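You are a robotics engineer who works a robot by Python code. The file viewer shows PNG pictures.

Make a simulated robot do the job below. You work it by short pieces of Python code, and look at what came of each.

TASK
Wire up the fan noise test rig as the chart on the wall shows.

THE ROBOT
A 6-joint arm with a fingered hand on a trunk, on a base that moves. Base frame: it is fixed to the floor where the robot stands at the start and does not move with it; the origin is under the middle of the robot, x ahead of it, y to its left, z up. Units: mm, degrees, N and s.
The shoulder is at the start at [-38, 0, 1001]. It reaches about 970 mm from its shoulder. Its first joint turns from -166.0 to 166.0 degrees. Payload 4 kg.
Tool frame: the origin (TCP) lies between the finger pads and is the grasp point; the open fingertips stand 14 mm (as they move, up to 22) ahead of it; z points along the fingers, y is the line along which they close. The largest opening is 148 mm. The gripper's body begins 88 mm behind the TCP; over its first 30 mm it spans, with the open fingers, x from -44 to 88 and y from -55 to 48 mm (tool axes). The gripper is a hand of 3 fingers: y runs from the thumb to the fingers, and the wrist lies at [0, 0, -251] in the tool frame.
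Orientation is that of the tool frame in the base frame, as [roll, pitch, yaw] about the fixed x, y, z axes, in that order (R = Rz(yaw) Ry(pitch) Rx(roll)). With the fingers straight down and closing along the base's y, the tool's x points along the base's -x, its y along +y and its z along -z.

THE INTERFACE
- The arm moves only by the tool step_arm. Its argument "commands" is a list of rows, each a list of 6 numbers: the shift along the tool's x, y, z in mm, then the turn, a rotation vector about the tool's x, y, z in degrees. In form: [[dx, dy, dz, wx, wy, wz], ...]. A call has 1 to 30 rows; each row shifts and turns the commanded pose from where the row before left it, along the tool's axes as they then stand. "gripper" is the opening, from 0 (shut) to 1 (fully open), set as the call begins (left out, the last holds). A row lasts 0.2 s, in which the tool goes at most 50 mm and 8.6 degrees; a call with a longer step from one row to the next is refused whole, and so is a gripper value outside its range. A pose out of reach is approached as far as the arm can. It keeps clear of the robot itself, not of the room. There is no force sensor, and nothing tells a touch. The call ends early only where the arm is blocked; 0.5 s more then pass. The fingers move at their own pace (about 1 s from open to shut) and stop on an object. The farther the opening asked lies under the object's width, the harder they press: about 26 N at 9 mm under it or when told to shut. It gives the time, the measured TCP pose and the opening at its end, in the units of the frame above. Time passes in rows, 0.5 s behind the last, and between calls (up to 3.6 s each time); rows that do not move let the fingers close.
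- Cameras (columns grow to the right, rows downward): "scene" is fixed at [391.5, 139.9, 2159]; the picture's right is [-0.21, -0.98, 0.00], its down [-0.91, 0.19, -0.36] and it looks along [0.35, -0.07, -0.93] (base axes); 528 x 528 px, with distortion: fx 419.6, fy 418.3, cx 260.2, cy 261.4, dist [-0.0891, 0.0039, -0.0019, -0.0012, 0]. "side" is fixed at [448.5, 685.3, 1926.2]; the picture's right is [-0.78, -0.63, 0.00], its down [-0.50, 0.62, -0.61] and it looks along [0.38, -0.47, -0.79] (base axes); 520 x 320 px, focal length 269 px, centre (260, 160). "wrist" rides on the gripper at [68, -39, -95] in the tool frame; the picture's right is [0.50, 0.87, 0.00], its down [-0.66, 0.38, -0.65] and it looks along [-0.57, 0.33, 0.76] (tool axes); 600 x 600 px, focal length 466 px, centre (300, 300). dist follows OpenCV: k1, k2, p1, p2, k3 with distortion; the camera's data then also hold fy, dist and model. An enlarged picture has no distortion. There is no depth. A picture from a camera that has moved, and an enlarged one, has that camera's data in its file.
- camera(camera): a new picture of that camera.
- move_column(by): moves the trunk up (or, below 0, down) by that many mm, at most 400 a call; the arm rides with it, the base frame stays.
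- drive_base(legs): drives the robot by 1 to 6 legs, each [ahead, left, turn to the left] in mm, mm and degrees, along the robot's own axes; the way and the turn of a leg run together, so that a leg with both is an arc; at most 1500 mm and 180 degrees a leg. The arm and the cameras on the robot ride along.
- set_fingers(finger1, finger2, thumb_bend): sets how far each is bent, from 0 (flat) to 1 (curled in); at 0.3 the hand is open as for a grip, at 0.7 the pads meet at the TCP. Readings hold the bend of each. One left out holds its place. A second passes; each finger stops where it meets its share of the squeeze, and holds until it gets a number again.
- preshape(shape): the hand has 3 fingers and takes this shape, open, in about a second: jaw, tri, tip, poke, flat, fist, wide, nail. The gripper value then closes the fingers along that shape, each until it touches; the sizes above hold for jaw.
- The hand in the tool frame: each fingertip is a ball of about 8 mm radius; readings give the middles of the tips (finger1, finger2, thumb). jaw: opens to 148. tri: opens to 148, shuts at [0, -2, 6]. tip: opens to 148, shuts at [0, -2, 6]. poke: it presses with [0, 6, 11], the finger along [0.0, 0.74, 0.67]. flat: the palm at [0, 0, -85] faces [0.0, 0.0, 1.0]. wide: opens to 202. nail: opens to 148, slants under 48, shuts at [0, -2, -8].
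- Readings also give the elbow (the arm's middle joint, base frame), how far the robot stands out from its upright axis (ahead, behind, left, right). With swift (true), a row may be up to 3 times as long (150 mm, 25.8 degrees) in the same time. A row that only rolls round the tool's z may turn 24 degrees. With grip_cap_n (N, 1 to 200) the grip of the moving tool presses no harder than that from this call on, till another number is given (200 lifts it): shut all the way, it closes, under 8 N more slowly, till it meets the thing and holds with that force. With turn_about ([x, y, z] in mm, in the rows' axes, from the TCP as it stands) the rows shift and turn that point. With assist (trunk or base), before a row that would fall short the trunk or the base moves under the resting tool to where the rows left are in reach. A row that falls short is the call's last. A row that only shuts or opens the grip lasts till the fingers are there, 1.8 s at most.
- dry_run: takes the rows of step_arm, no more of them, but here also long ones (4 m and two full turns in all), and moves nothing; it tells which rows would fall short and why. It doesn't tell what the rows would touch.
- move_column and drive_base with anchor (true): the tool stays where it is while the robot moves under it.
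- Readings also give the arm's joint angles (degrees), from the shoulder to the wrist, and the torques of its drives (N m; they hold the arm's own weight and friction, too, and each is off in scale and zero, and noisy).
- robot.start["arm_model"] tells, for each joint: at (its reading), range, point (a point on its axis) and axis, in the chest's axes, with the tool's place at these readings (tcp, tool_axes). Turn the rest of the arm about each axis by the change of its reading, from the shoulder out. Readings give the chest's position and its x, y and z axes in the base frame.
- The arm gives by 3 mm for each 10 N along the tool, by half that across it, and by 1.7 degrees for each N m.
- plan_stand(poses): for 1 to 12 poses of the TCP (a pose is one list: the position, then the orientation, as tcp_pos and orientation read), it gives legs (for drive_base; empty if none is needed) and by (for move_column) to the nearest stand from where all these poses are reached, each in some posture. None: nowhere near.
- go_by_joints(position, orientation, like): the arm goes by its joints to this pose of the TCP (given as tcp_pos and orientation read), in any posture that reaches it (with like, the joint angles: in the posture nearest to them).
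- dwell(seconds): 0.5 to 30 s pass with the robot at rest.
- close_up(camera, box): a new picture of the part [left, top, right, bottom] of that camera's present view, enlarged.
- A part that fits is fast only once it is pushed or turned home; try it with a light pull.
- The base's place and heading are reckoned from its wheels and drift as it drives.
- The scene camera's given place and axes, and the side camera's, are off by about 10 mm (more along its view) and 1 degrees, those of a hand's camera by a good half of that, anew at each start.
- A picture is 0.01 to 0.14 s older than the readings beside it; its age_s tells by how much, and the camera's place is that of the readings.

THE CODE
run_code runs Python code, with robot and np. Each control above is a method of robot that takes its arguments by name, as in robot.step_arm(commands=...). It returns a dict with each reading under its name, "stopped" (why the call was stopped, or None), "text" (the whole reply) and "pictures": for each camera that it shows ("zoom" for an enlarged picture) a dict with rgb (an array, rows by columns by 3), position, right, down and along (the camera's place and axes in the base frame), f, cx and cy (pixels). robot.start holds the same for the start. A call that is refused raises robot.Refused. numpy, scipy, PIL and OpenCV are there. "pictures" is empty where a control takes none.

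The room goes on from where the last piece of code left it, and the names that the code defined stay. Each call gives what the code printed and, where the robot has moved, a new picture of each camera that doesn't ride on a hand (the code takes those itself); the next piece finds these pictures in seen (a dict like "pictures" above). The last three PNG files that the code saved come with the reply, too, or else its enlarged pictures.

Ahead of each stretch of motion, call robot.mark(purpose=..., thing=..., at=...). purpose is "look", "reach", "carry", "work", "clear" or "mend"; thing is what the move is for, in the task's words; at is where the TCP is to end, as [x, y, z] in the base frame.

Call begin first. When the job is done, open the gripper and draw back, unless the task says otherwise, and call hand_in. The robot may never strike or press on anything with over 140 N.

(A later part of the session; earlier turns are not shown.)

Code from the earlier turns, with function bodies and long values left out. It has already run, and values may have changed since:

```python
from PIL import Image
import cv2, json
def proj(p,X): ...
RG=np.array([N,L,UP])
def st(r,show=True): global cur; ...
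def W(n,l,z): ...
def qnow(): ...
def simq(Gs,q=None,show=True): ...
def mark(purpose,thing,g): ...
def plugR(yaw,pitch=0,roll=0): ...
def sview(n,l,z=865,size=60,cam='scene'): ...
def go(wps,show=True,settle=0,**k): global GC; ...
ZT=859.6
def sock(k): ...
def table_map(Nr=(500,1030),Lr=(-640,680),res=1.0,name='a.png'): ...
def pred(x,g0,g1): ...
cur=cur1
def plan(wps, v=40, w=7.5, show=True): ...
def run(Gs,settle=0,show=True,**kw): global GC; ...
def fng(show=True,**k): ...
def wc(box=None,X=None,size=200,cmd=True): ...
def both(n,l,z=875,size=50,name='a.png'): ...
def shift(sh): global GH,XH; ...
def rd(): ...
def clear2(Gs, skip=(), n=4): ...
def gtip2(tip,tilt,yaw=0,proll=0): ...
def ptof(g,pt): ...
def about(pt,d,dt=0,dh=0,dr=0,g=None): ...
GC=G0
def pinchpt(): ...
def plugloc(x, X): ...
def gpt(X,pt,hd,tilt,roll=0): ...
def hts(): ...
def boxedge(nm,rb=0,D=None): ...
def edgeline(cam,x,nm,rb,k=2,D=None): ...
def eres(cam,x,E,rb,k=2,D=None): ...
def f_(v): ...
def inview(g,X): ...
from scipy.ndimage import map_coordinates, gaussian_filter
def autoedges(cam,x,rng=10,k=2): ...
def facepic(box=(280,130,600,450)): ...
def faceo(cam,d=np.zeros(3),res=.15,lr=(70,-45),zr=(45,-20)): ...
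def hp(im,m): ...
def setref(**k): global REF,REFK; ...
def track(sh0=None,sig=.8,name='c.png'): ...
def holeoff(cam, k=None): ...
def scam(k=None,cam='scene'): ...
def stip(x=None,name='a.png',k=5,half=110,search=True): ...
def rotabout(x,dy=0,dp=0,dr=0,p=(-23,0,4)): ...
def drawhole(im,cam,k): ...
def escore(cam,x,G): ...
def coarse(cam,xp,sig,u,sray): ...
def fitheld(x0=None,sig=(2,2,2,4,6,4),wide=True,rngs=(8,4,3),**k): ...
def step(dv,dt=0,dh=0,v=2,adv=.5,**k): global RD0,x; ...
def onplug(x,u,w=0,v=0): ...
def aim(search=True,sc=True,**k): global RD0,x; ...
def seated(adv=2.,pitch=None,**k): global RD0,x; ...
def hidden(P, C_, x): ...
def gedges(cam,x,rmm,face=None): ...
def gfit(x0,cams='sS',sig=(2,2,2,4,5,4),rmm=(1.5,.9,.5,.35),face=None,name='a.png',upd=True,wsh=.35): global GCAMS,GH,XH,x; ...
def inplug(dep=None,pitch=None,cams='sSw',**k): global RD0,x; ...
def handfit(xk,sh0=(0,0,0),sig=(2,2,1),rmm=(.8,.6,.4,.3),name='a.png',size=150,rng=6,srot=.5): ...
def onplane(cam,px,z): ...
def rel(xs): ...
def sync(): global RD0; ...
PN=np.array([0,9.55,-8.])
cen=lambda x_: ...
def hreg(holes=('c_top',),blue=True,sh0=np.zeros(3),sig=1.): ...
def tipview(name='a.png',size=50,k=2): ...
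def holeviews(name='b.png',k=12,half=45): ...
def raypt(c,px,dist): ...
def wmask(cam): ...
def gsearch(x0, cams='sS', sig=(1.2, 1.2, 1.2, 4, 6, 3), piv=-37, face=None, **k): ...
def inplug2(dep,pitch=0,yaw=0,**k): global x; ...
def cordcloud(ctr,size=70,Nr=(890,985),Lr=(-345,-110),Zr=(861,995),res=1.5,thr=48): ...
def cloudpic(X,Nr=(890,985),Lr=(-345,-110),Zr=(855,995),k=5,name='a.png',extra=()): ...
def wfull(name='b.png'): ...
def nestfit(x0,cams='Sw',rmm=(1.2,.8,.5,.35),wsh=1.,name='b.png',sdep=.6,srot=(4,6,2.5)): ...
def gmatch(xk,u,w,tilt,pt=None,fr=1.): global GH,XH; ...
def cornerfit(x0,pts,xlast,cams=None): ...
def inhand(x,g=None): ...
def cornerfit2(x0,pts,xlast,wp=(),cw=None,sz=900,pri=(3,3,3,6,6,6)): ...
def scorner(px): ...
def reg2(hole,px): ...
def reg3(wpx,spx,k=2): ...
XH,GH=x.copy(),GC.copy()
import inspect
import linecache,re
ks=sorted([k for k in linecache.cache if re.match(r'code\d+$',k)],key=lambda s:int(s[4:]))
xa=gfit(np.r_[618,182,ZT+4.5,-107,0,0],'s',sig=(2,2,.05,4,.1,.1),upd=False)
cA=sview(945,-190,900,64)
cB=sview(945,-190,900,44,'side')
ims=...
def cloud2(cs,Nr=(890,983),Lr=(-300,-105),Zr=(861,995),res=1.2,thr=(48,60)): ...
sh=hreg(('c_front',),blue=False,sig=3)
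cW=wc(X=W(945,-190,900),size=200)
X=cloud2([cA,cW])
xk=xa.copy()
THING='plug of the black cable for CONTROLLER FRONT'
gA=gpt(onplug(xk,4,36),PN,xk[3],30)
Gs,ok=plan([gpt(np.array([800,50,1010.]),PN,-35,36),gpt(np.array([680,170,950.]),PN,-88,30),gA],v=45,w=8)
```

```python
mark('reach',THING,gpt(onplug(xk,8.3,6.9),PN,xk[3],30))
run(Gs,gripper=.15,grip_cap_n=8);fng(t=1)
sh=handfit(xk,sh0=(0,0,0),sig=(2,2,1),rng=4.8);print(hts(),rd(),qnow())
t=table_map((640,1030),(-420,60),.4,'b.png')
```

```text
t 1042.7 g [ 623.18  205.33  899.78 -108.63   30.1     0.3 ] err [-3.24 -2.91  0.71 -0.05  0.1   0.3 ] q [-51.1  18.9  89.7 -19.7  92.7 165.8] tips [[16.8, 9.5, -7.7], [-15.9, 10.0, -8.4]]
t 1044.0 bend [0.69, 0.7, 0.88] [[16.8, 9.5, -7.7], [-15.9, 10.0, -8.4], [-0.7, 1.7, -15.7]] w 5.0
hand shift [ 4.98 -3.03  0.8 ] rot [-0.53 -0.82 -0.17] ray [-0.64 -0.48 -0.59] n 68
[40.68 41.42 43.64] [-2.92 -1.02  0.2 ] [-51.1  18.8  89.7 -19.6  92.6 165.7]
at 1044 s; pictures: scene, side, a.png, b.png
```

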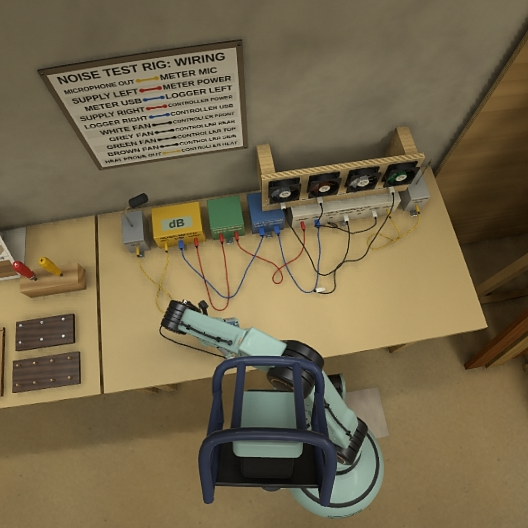

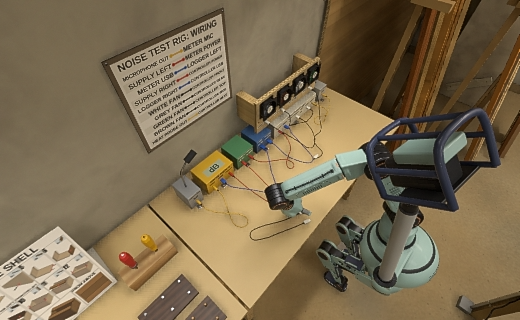

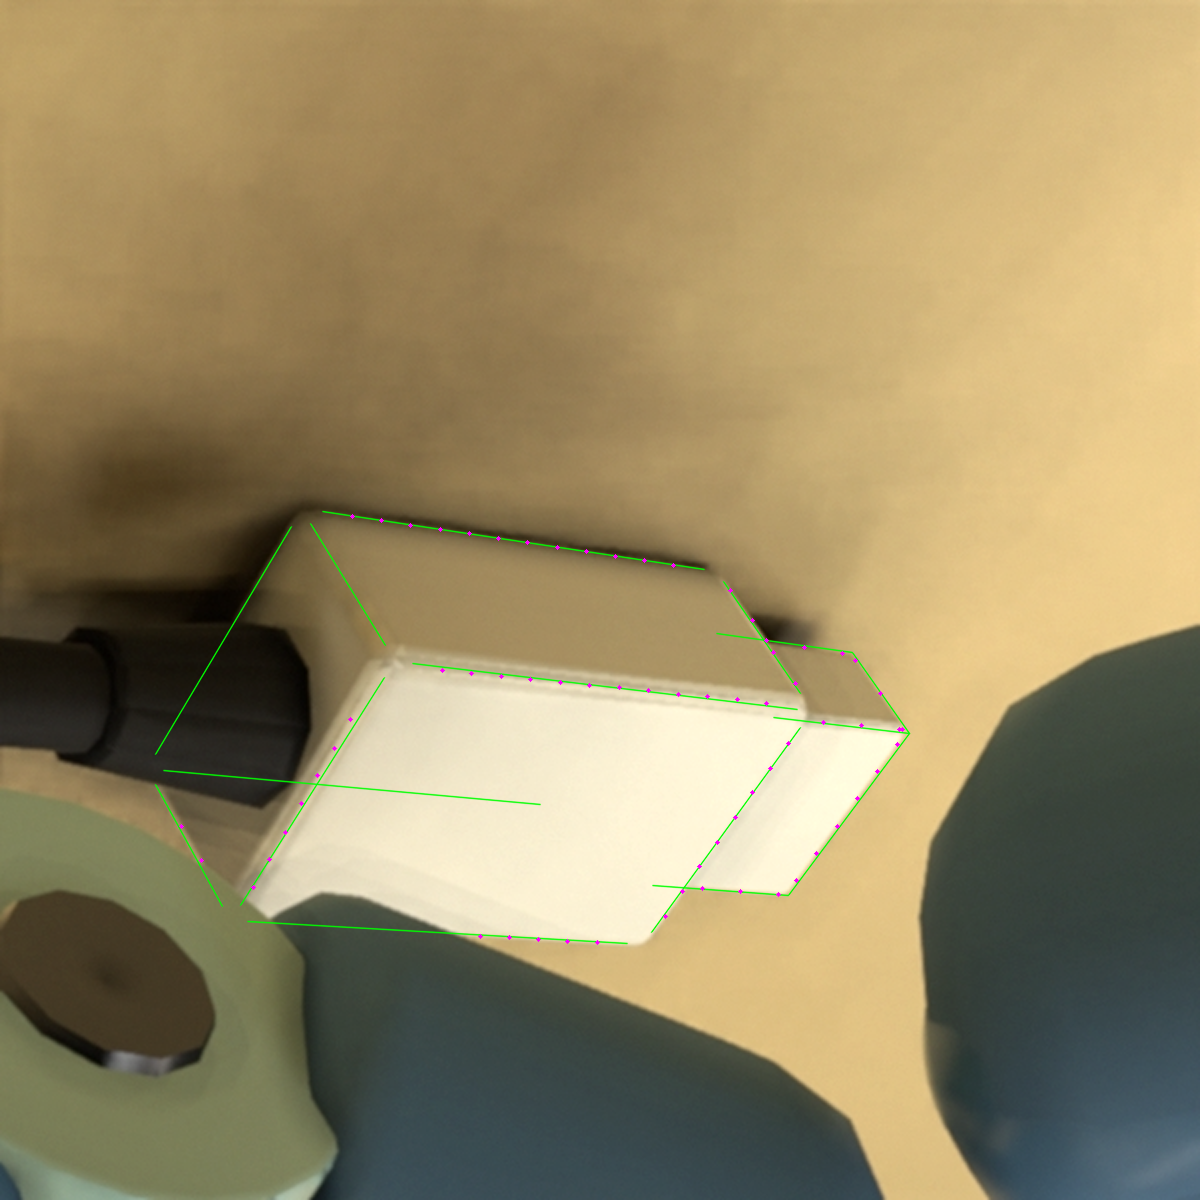

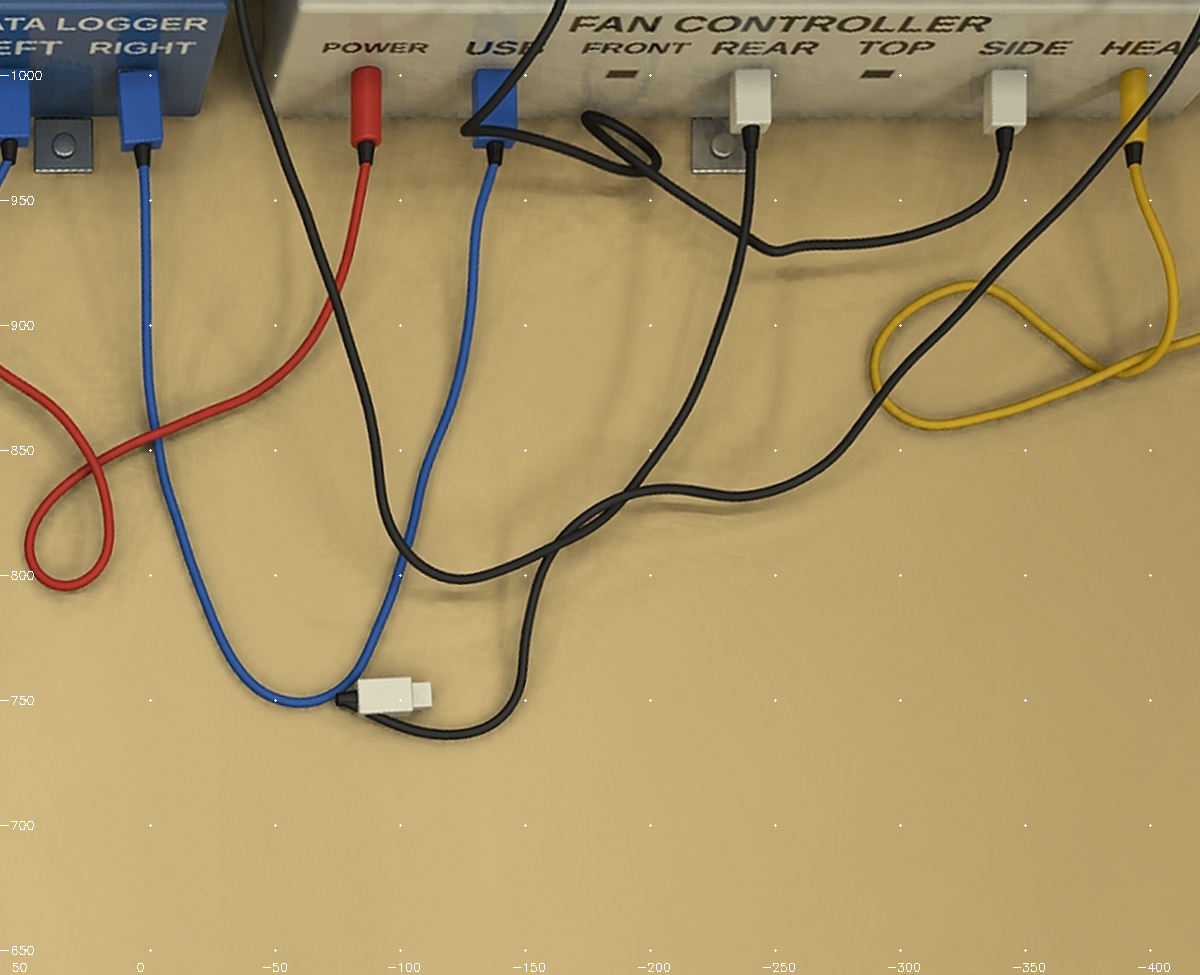

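```python
r=robot.camera(camera='wrist');print({k:r[k] for k in r if k not in('pictures','text')})
Image.fromarray(r['pictures']['wrist']['rgb']).save('a.png')
both(748,-100,866,26,'b.png')
```

```text
{'stopped': None, 'taken': ''}
at 1044 s; pictures: a.png, b.png
```

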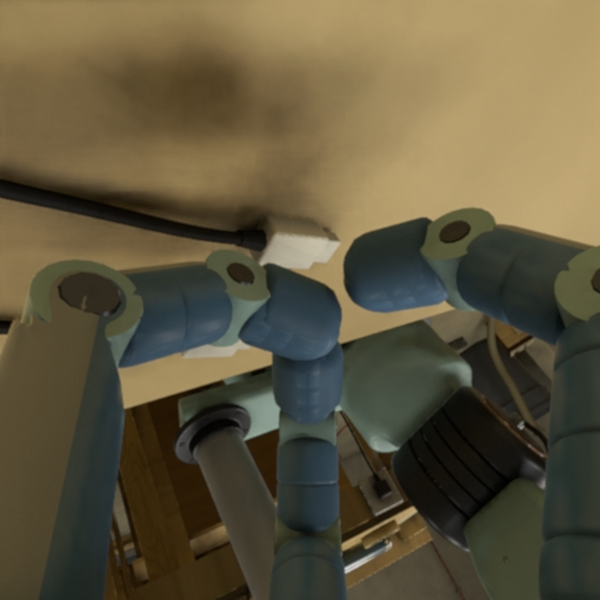

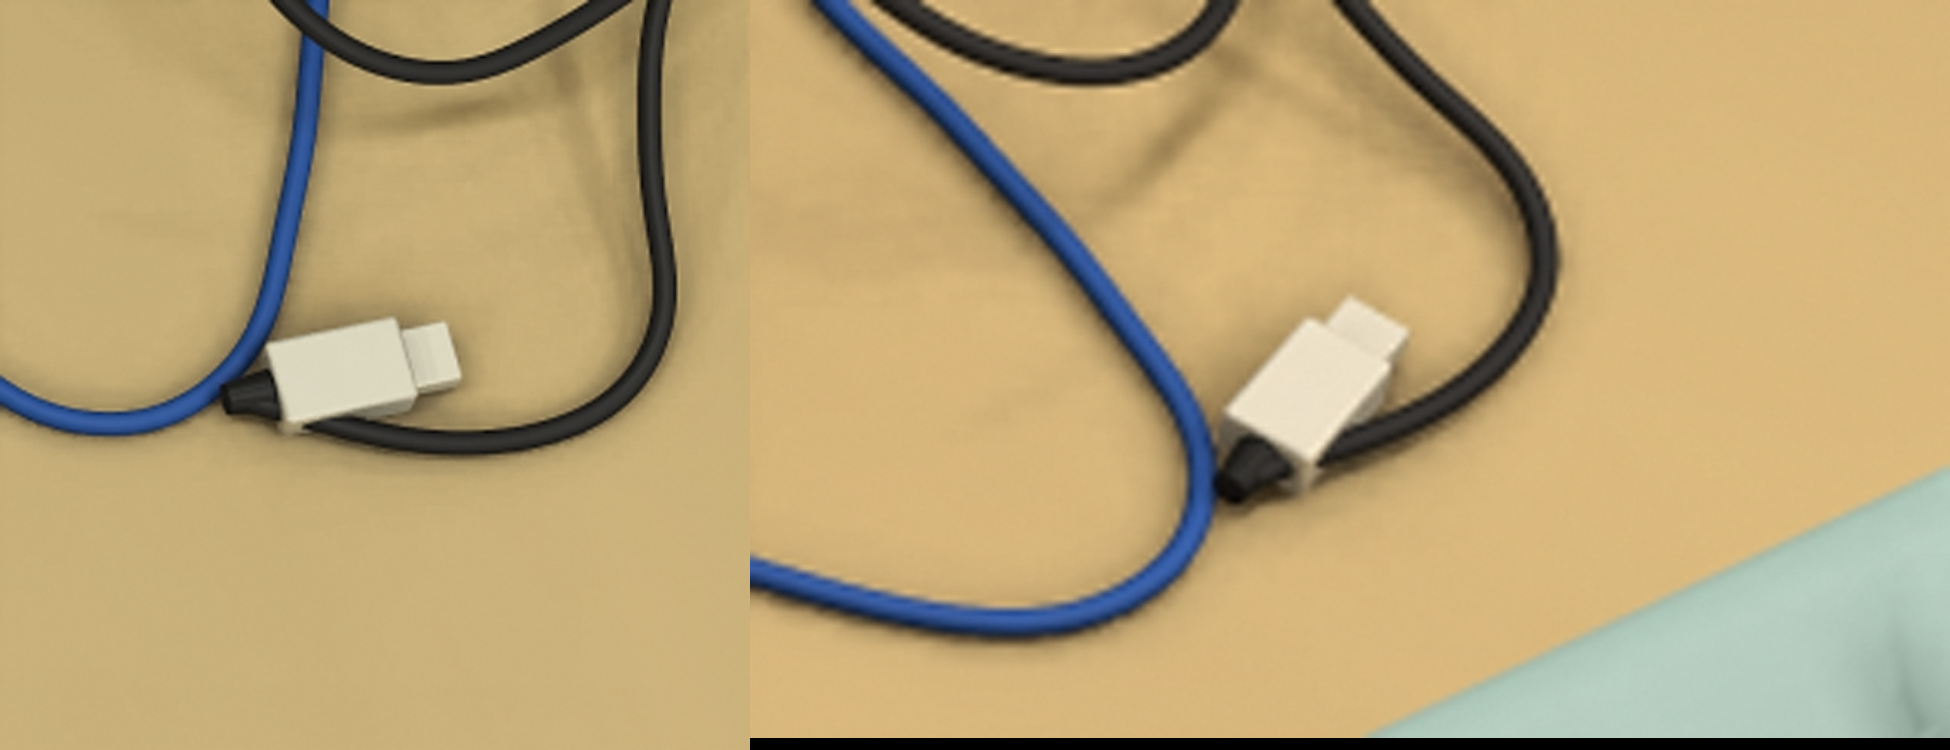

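```python
st(robot.dwell(seconds=.5),False);print(cur['bend'],cur['fingertips'],cur['shape'],hts())
both(622,205,890,30,'b.png')
```

```text
[0.69, 0.7, 0.91] [[16.8, 9.5, -7.7], [-15.9, 10.0, -8.4], [0.5, 11.0, -22.8]] fingers [40.68 41.42 54.45]
at 1044 s; pictures: scene, side, b.png
```

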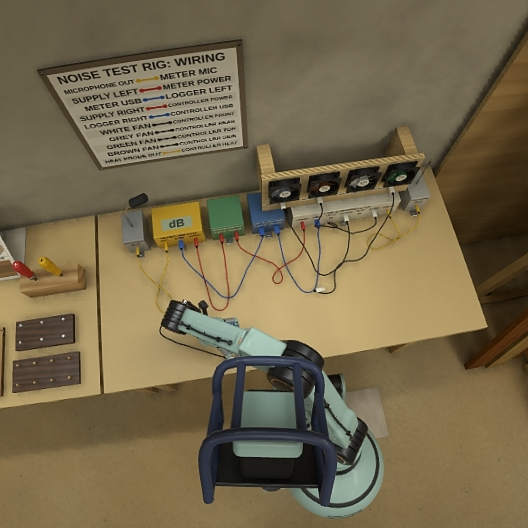

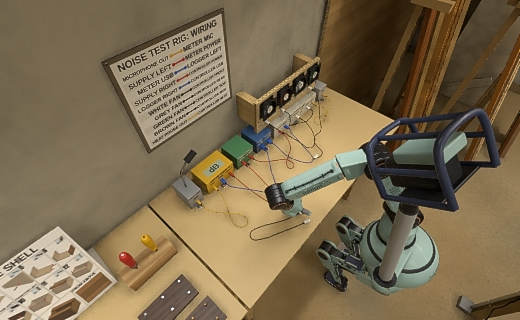

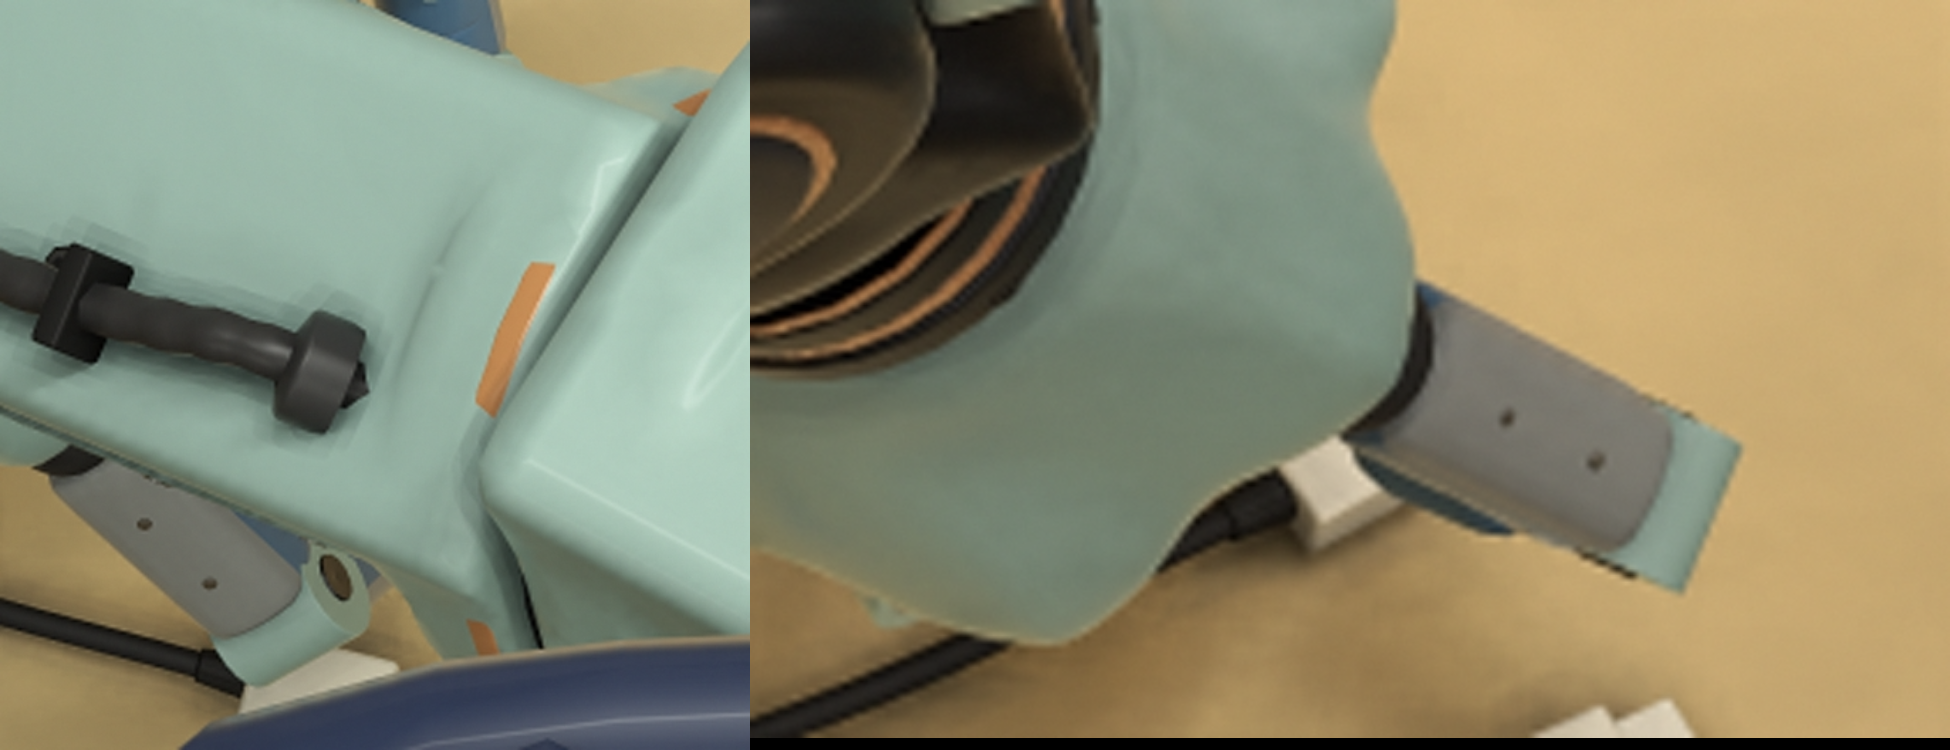

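```python
shift(sh);RD0=rd();Rb=RG@plugR(xk[3],0,0)
Gs,ok=plan([gpt(onplug(xk,7,17),PN,xk[3],30),gpt(onplug(xk,8.3,6.9),PN,xk[3],30)],v=12);simq(Gs);run(Gs,settle=1)
sh=handfit(xk,sig=(1,1,1),rng=2.4);print(hts(),cur['joint torques'],cur['bend'],plugloc(xk,ptof(GC,PN)+sh)+[30,0,0])
```

```text
3 rows 1 0 every row is in reach []
n 3 end q [-50.  20.  92. -20.  88. 166.] min [-51.  19.  90. -20.  88. 165.] max [-50.  20.  92. -20.  91. 166.] step [0. 0. 1. 0. 1. 0.] err 0.0
t 1045.5 g [ 619.22  205.01  868.78 -108.53   30.1     0.2 ] err [-5.83  0.85 -1.19  0.05  0.1   0.2 ] q [-50.9  20.   93.3 -19.7  88.1 167.1] tips [[16.8, 9.5, -7.7], [-15.9, 10.0, -8.4]]
hand shift [-0.33 -0.08 -0.88] rot [ 0.01 -0.39 -0.14] ray [-0.72 -0.52 -0.45] n 36
[ 9.98 10.73 48.41] [-1.37, -17.97, 0.44, -6.0, -0.03, 0.37, 0.06] [0.69, 0.7, 0.99] [ 8.48 -0.29  6.02]
at 1046 s; pictures: scene, side, a.png
```

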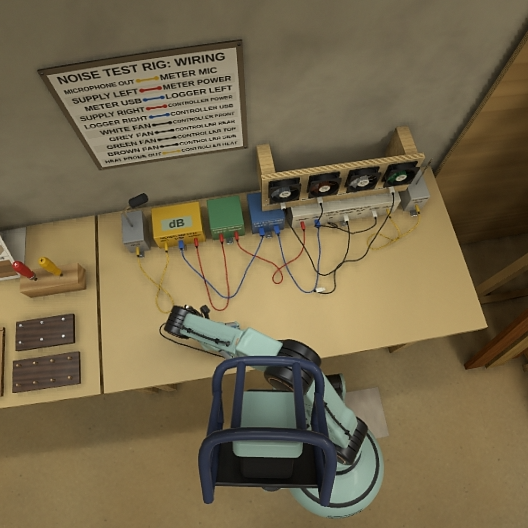

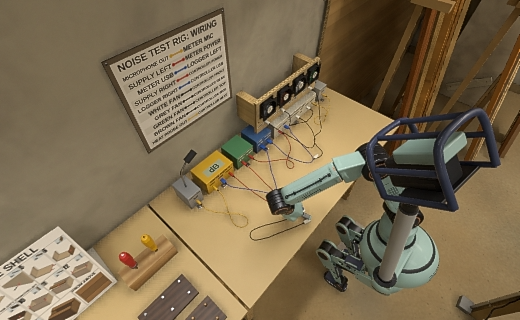

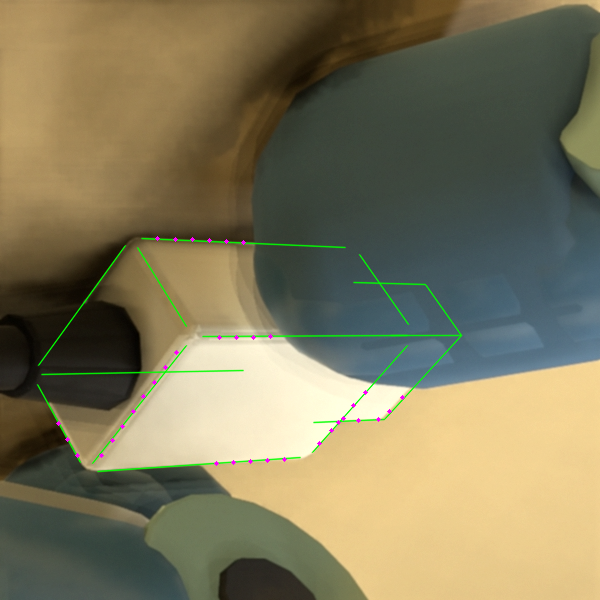

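```python
shift(sh);RD0=rd();key='c_top';s_=sock(key)
fng(a=1,b=1);print(hts(),rel(xk))
x0=xk.copy();x0[:3]+=Rb@[-2.5,0,0]
x=gfit(x0,'w',sig=(1.5,1.5,.5,3,3,3),rmm=(2,1.5,1.2,.9,.5,.35),wsh=.3);print(x,rel(x))
if cur['fingertips'][0][0]-cur['fingertips'][1][0]>24 and abs(x[3]-xk[3])<6:
    pp=pinchpt();mark('carry',THING,gpt(s_+[-25,0,7],pp,0,32))
    go([about(pp,Rb@[0,0,5.]),about(pp,Rb@[2,4,28.],dh=4)],cmd=True,v=10,w=4);print(hts(),cur['joint torques'])
    x=gfit(pred(XH,GH,GC),'w',sig=(1.5,1.5,1.5,3,4,3),rmm=(2,1.5,1.2,.9,.5,.35),wsh=.01,name='b.png');print(x,rel(x))
```

```text
t 1046.4 bend [0.71, 0.72, 1.0] [[14.4, 7.0, -9.6], [-12.8, 6.1, -10.0], [0.0, 27.1, -43.0]] w 27.0
[10.74 10.59 49.69] [[5.5, 14.1, 6.1], [4.5, -13.1, 6.0]]
plug rel [-365.78  463.34  -35.63] ypr [-110.08   -0.25    0.07] sd [0.41 0.34 0.31 0.31 0.24 0.65] n [35] wrist off [ 0.02  0.01 -0.05]
[ 618.51  184.54  863.88 -110.08   -0.25    0.07] [[7.9, 13.5, 6.2], [7.6, -13.7, 6.2]]
t 1047.4 g [ 623.29  202.33  897.08 -104.73   30.     -0.2 ] err [-4.69  1.5  -0.02 -0.15 -0.   -0.2 ] q [-51.7  17.9  91.8 -20.8  91.2 163. ] tips [[14.4, 7.0, -9.6], [-12.8, 6.1, -10.0]]
[38.56 38.55 76.79] [-1.63, -16.73, 0.39, -6.03, -0.22, 0.51, 0.14]
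plug rel [-361.65  459.32   -7.99] ypr [-105.99    0.22    0.28] sd [0.28 0.2  0.19 0.29 0.23 0.5 ] n [37] wrist off [-0. -0. -0.]
[ 622.64  180.51  891.52 -105.99    0.22    0.28] [[7.4, 13.9, 6.7], [7.1, -13.3, 6.8]]
at 1047 s; pictures: scene, side, a.png, b.png
```

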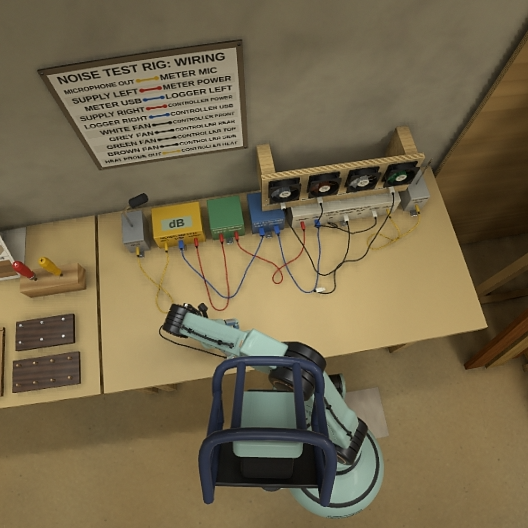

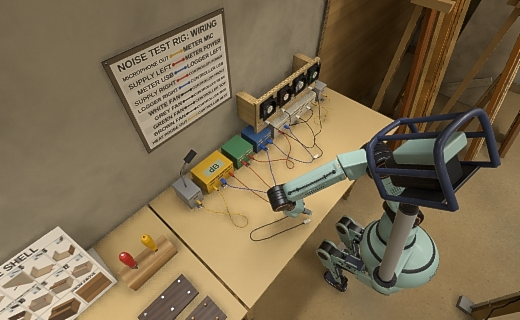

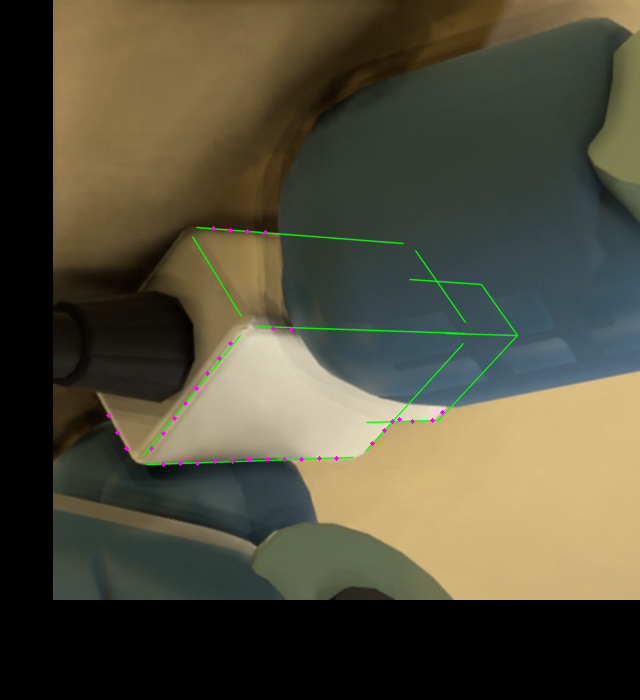

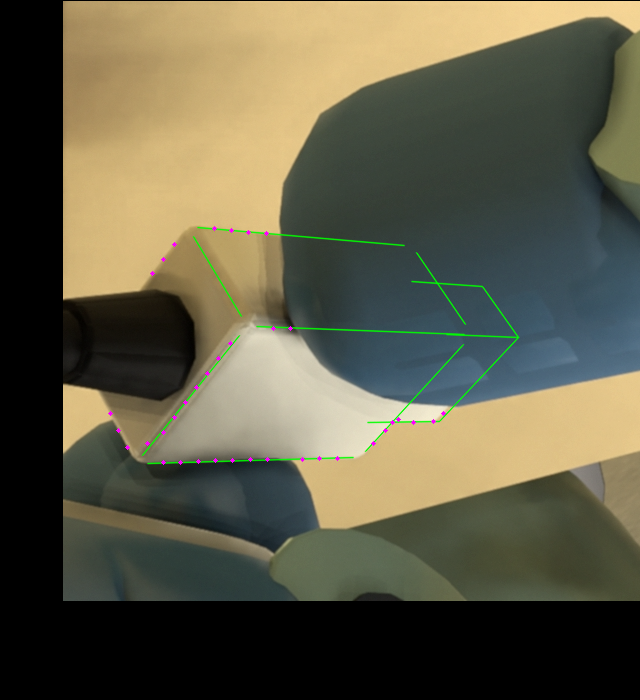

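```python
wp=[gpt(np.array([685,60,930.]),pp,-76,31),gpt(np.array([750,-125,950.]),pp,-56,32),gpt(np.array([815,-250,960.]),pp,-27,32),gpt(np.array([890,-277,962.]),pp,-4,32),gtip2(np.array([972,s_[1]-1,945.]),32,0,0),gtip2(s_+[-6,-1,3],31,0,0)]
Gs,ok=plan(wp,v=24,w=6);simq(Gs);print(clear2(Gs),len(Gs))
if ok:
    run(Gs,settle=1)
    x=gfit(pred(XH,GH,GC),'w',sig=(1.5,1.5,1.5,3,4,3),rmm=(2,1.5,1.2,.9,.5,.35),wsh=.01,name='a.png');print(rel(x),cur['joint torques'])
    tipview('a.png');wfull('b.png');holeviews('c.png')
```

```text
31 rows 1 0 every row is in reach []
n 31 end q [ 25.  21.  79.  27.  42. -41.] min [-51. -10.  77. -41.  32. -41.] max [ 28.  21. 116.  27.  91. 160.] step [ 5.  4.  6. 11.  5. 18.] err 0.0
[(7.9, 'c_side', 'f2dip'), (8.6, 'c_rear', 'f1dip'), (12.7, 'device', 'f2dip'), (13.4, 'device', 'f1dip')] 31
t 1054.2 g [ 952.01 -279.92  907.42    1.47   30.9    -0.2 ] err [-5.18  0.33 -0.3   0.07 -0.1   0.1 ] q [ 25.5  20.7  79.9  27.7  41.8 -41.8] tips [[14.4, 7.0, -9.6], [-12.8, 6.1, -10.0]]
plug rel [-7.05 -1.7   5.31] ypr [-4.94  8.64  2.  ] sd [0.24 0.19 0.15 0.2  0.2  0.65] n [35] wrist off [-0.  0.  0.]
[[8.0, 13.0, 6.9], [10.0, -14.2, 7.5]] [3.08, -20.42, 0.28, -7.25, 0.39, -0.54, 0.09]
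at 1054 s; pictures: scene, side, a.png, b.png, c.png
```

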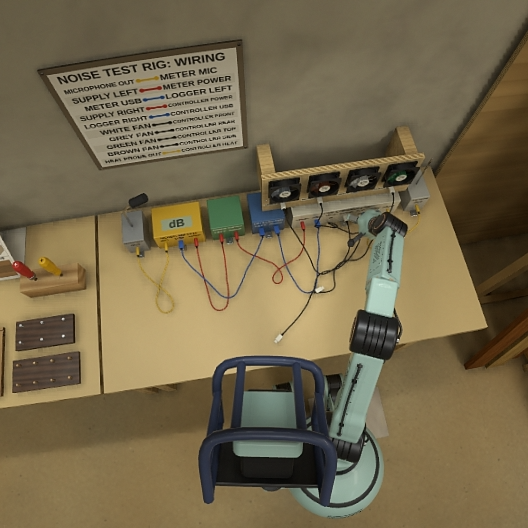

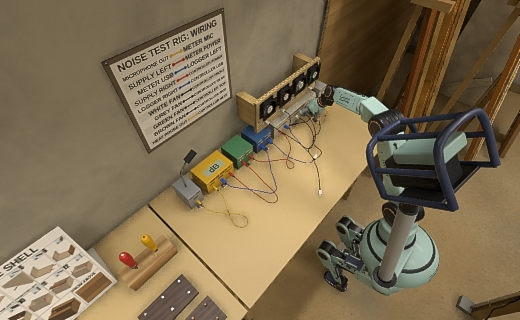

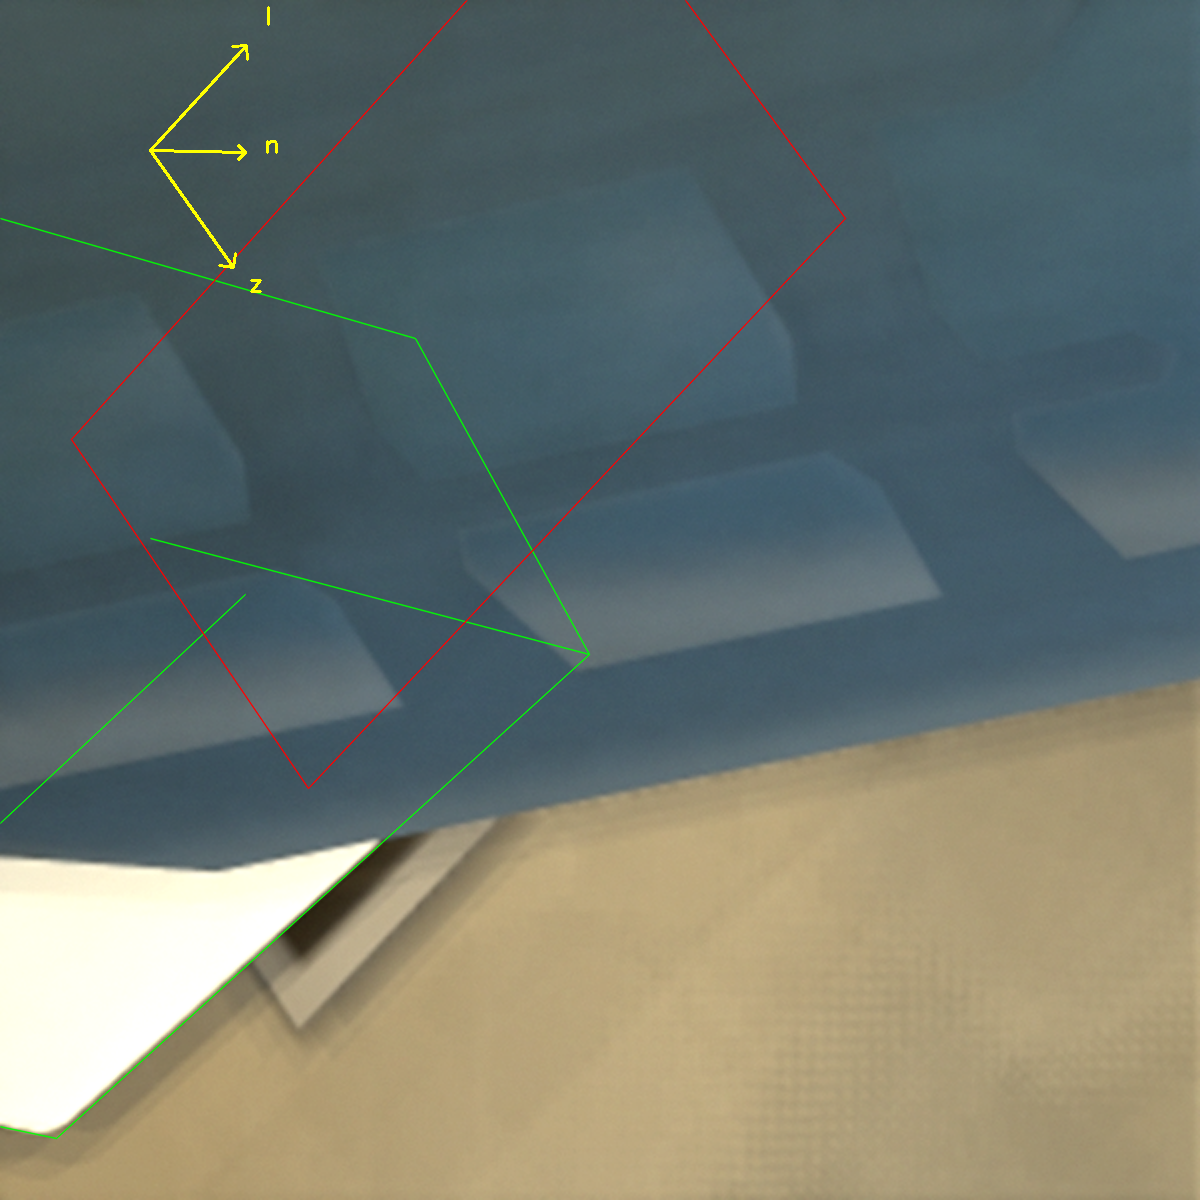

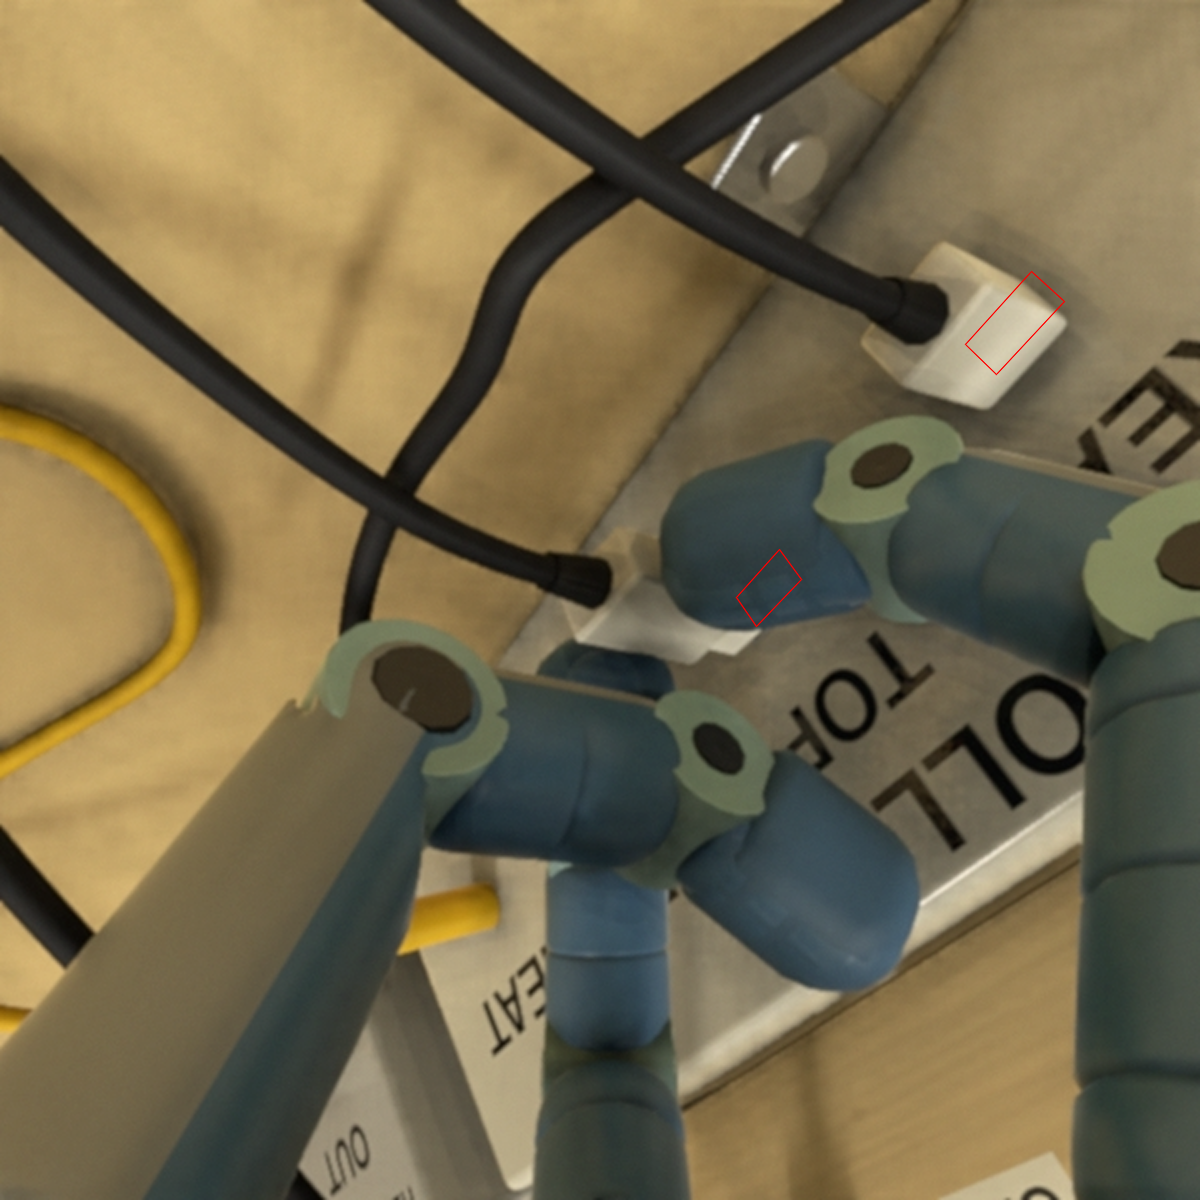

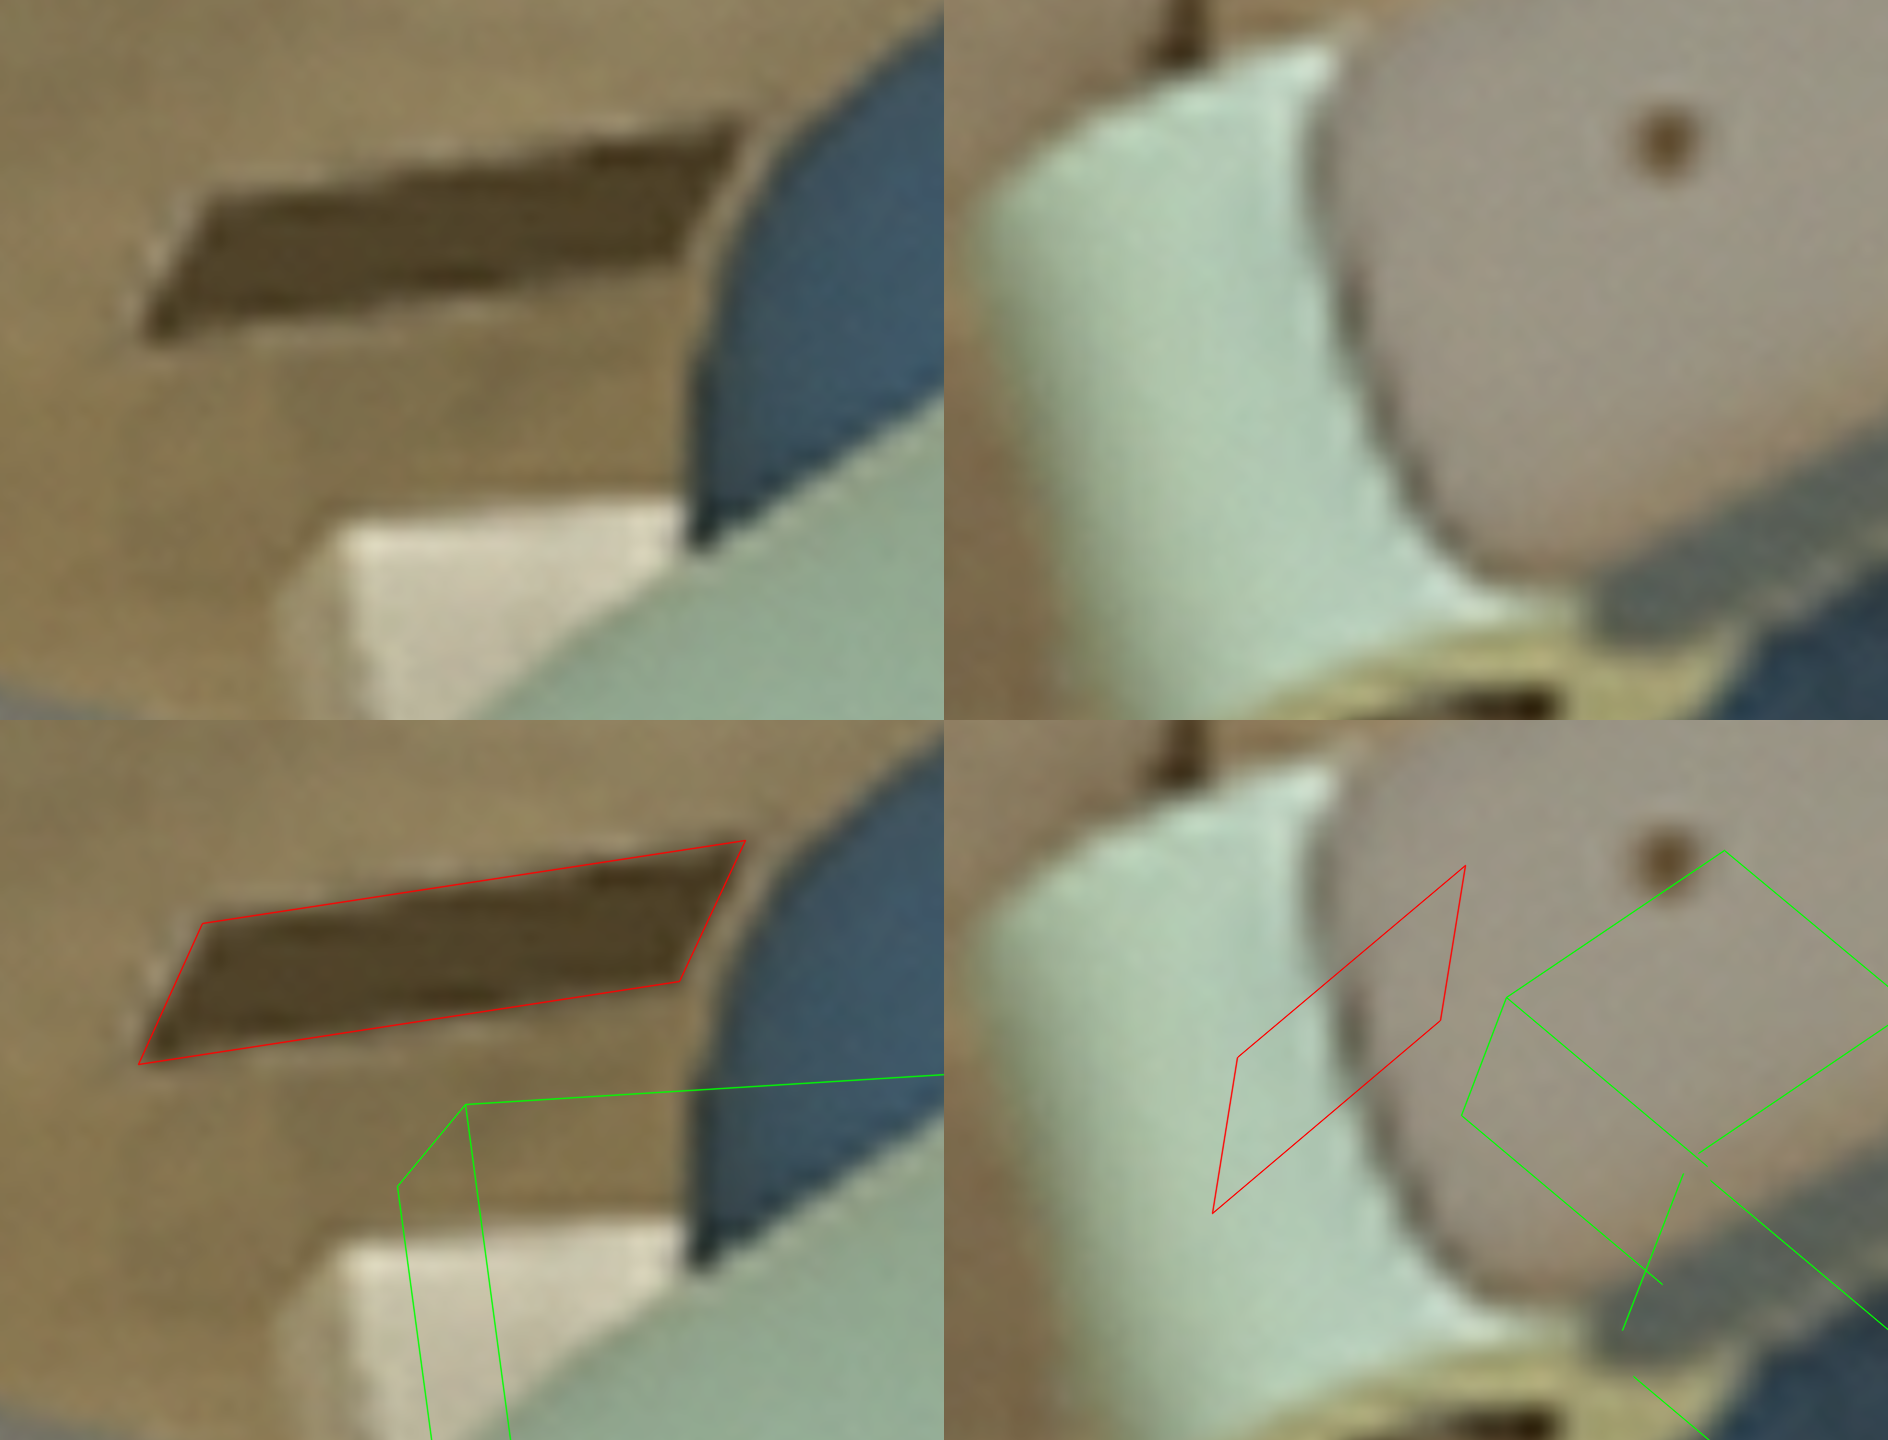

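```python
sh=reg3((300,961),(339,521));sh2=reg3((298,1028),(339,521))
print(pred(XH,GH,GC)[3:],rd()-RD0)
c=wc(X=W(*(s_+[0,-4,4])),size=24);Image.fromarray(cv2.resize(np.clip(c['rgb']*1.4,0,255).astype(np.uint8),None,fx=1.5,fy=1.5,interpolation=cv2.INTER_CUBIC)).save('a.png')
t=table_map((560,1030),(-420,230),.5,'b.png')
```

```text
reg3 [-2.34  2.98 -0.46] [-0.02  0.02  0.05  0.02] tip [-9.39  1.28  4.85]
reg3 [-1.65  3.05 -1.44] [ 0.15 -0.12 -0.4  -0.13] tip [-8.7   1.35  3.86]
[-4.94  8.64  2.  ] [ 0.32 -0.59  0.01]
at 1054 s; pictures: a.png, b.png
```

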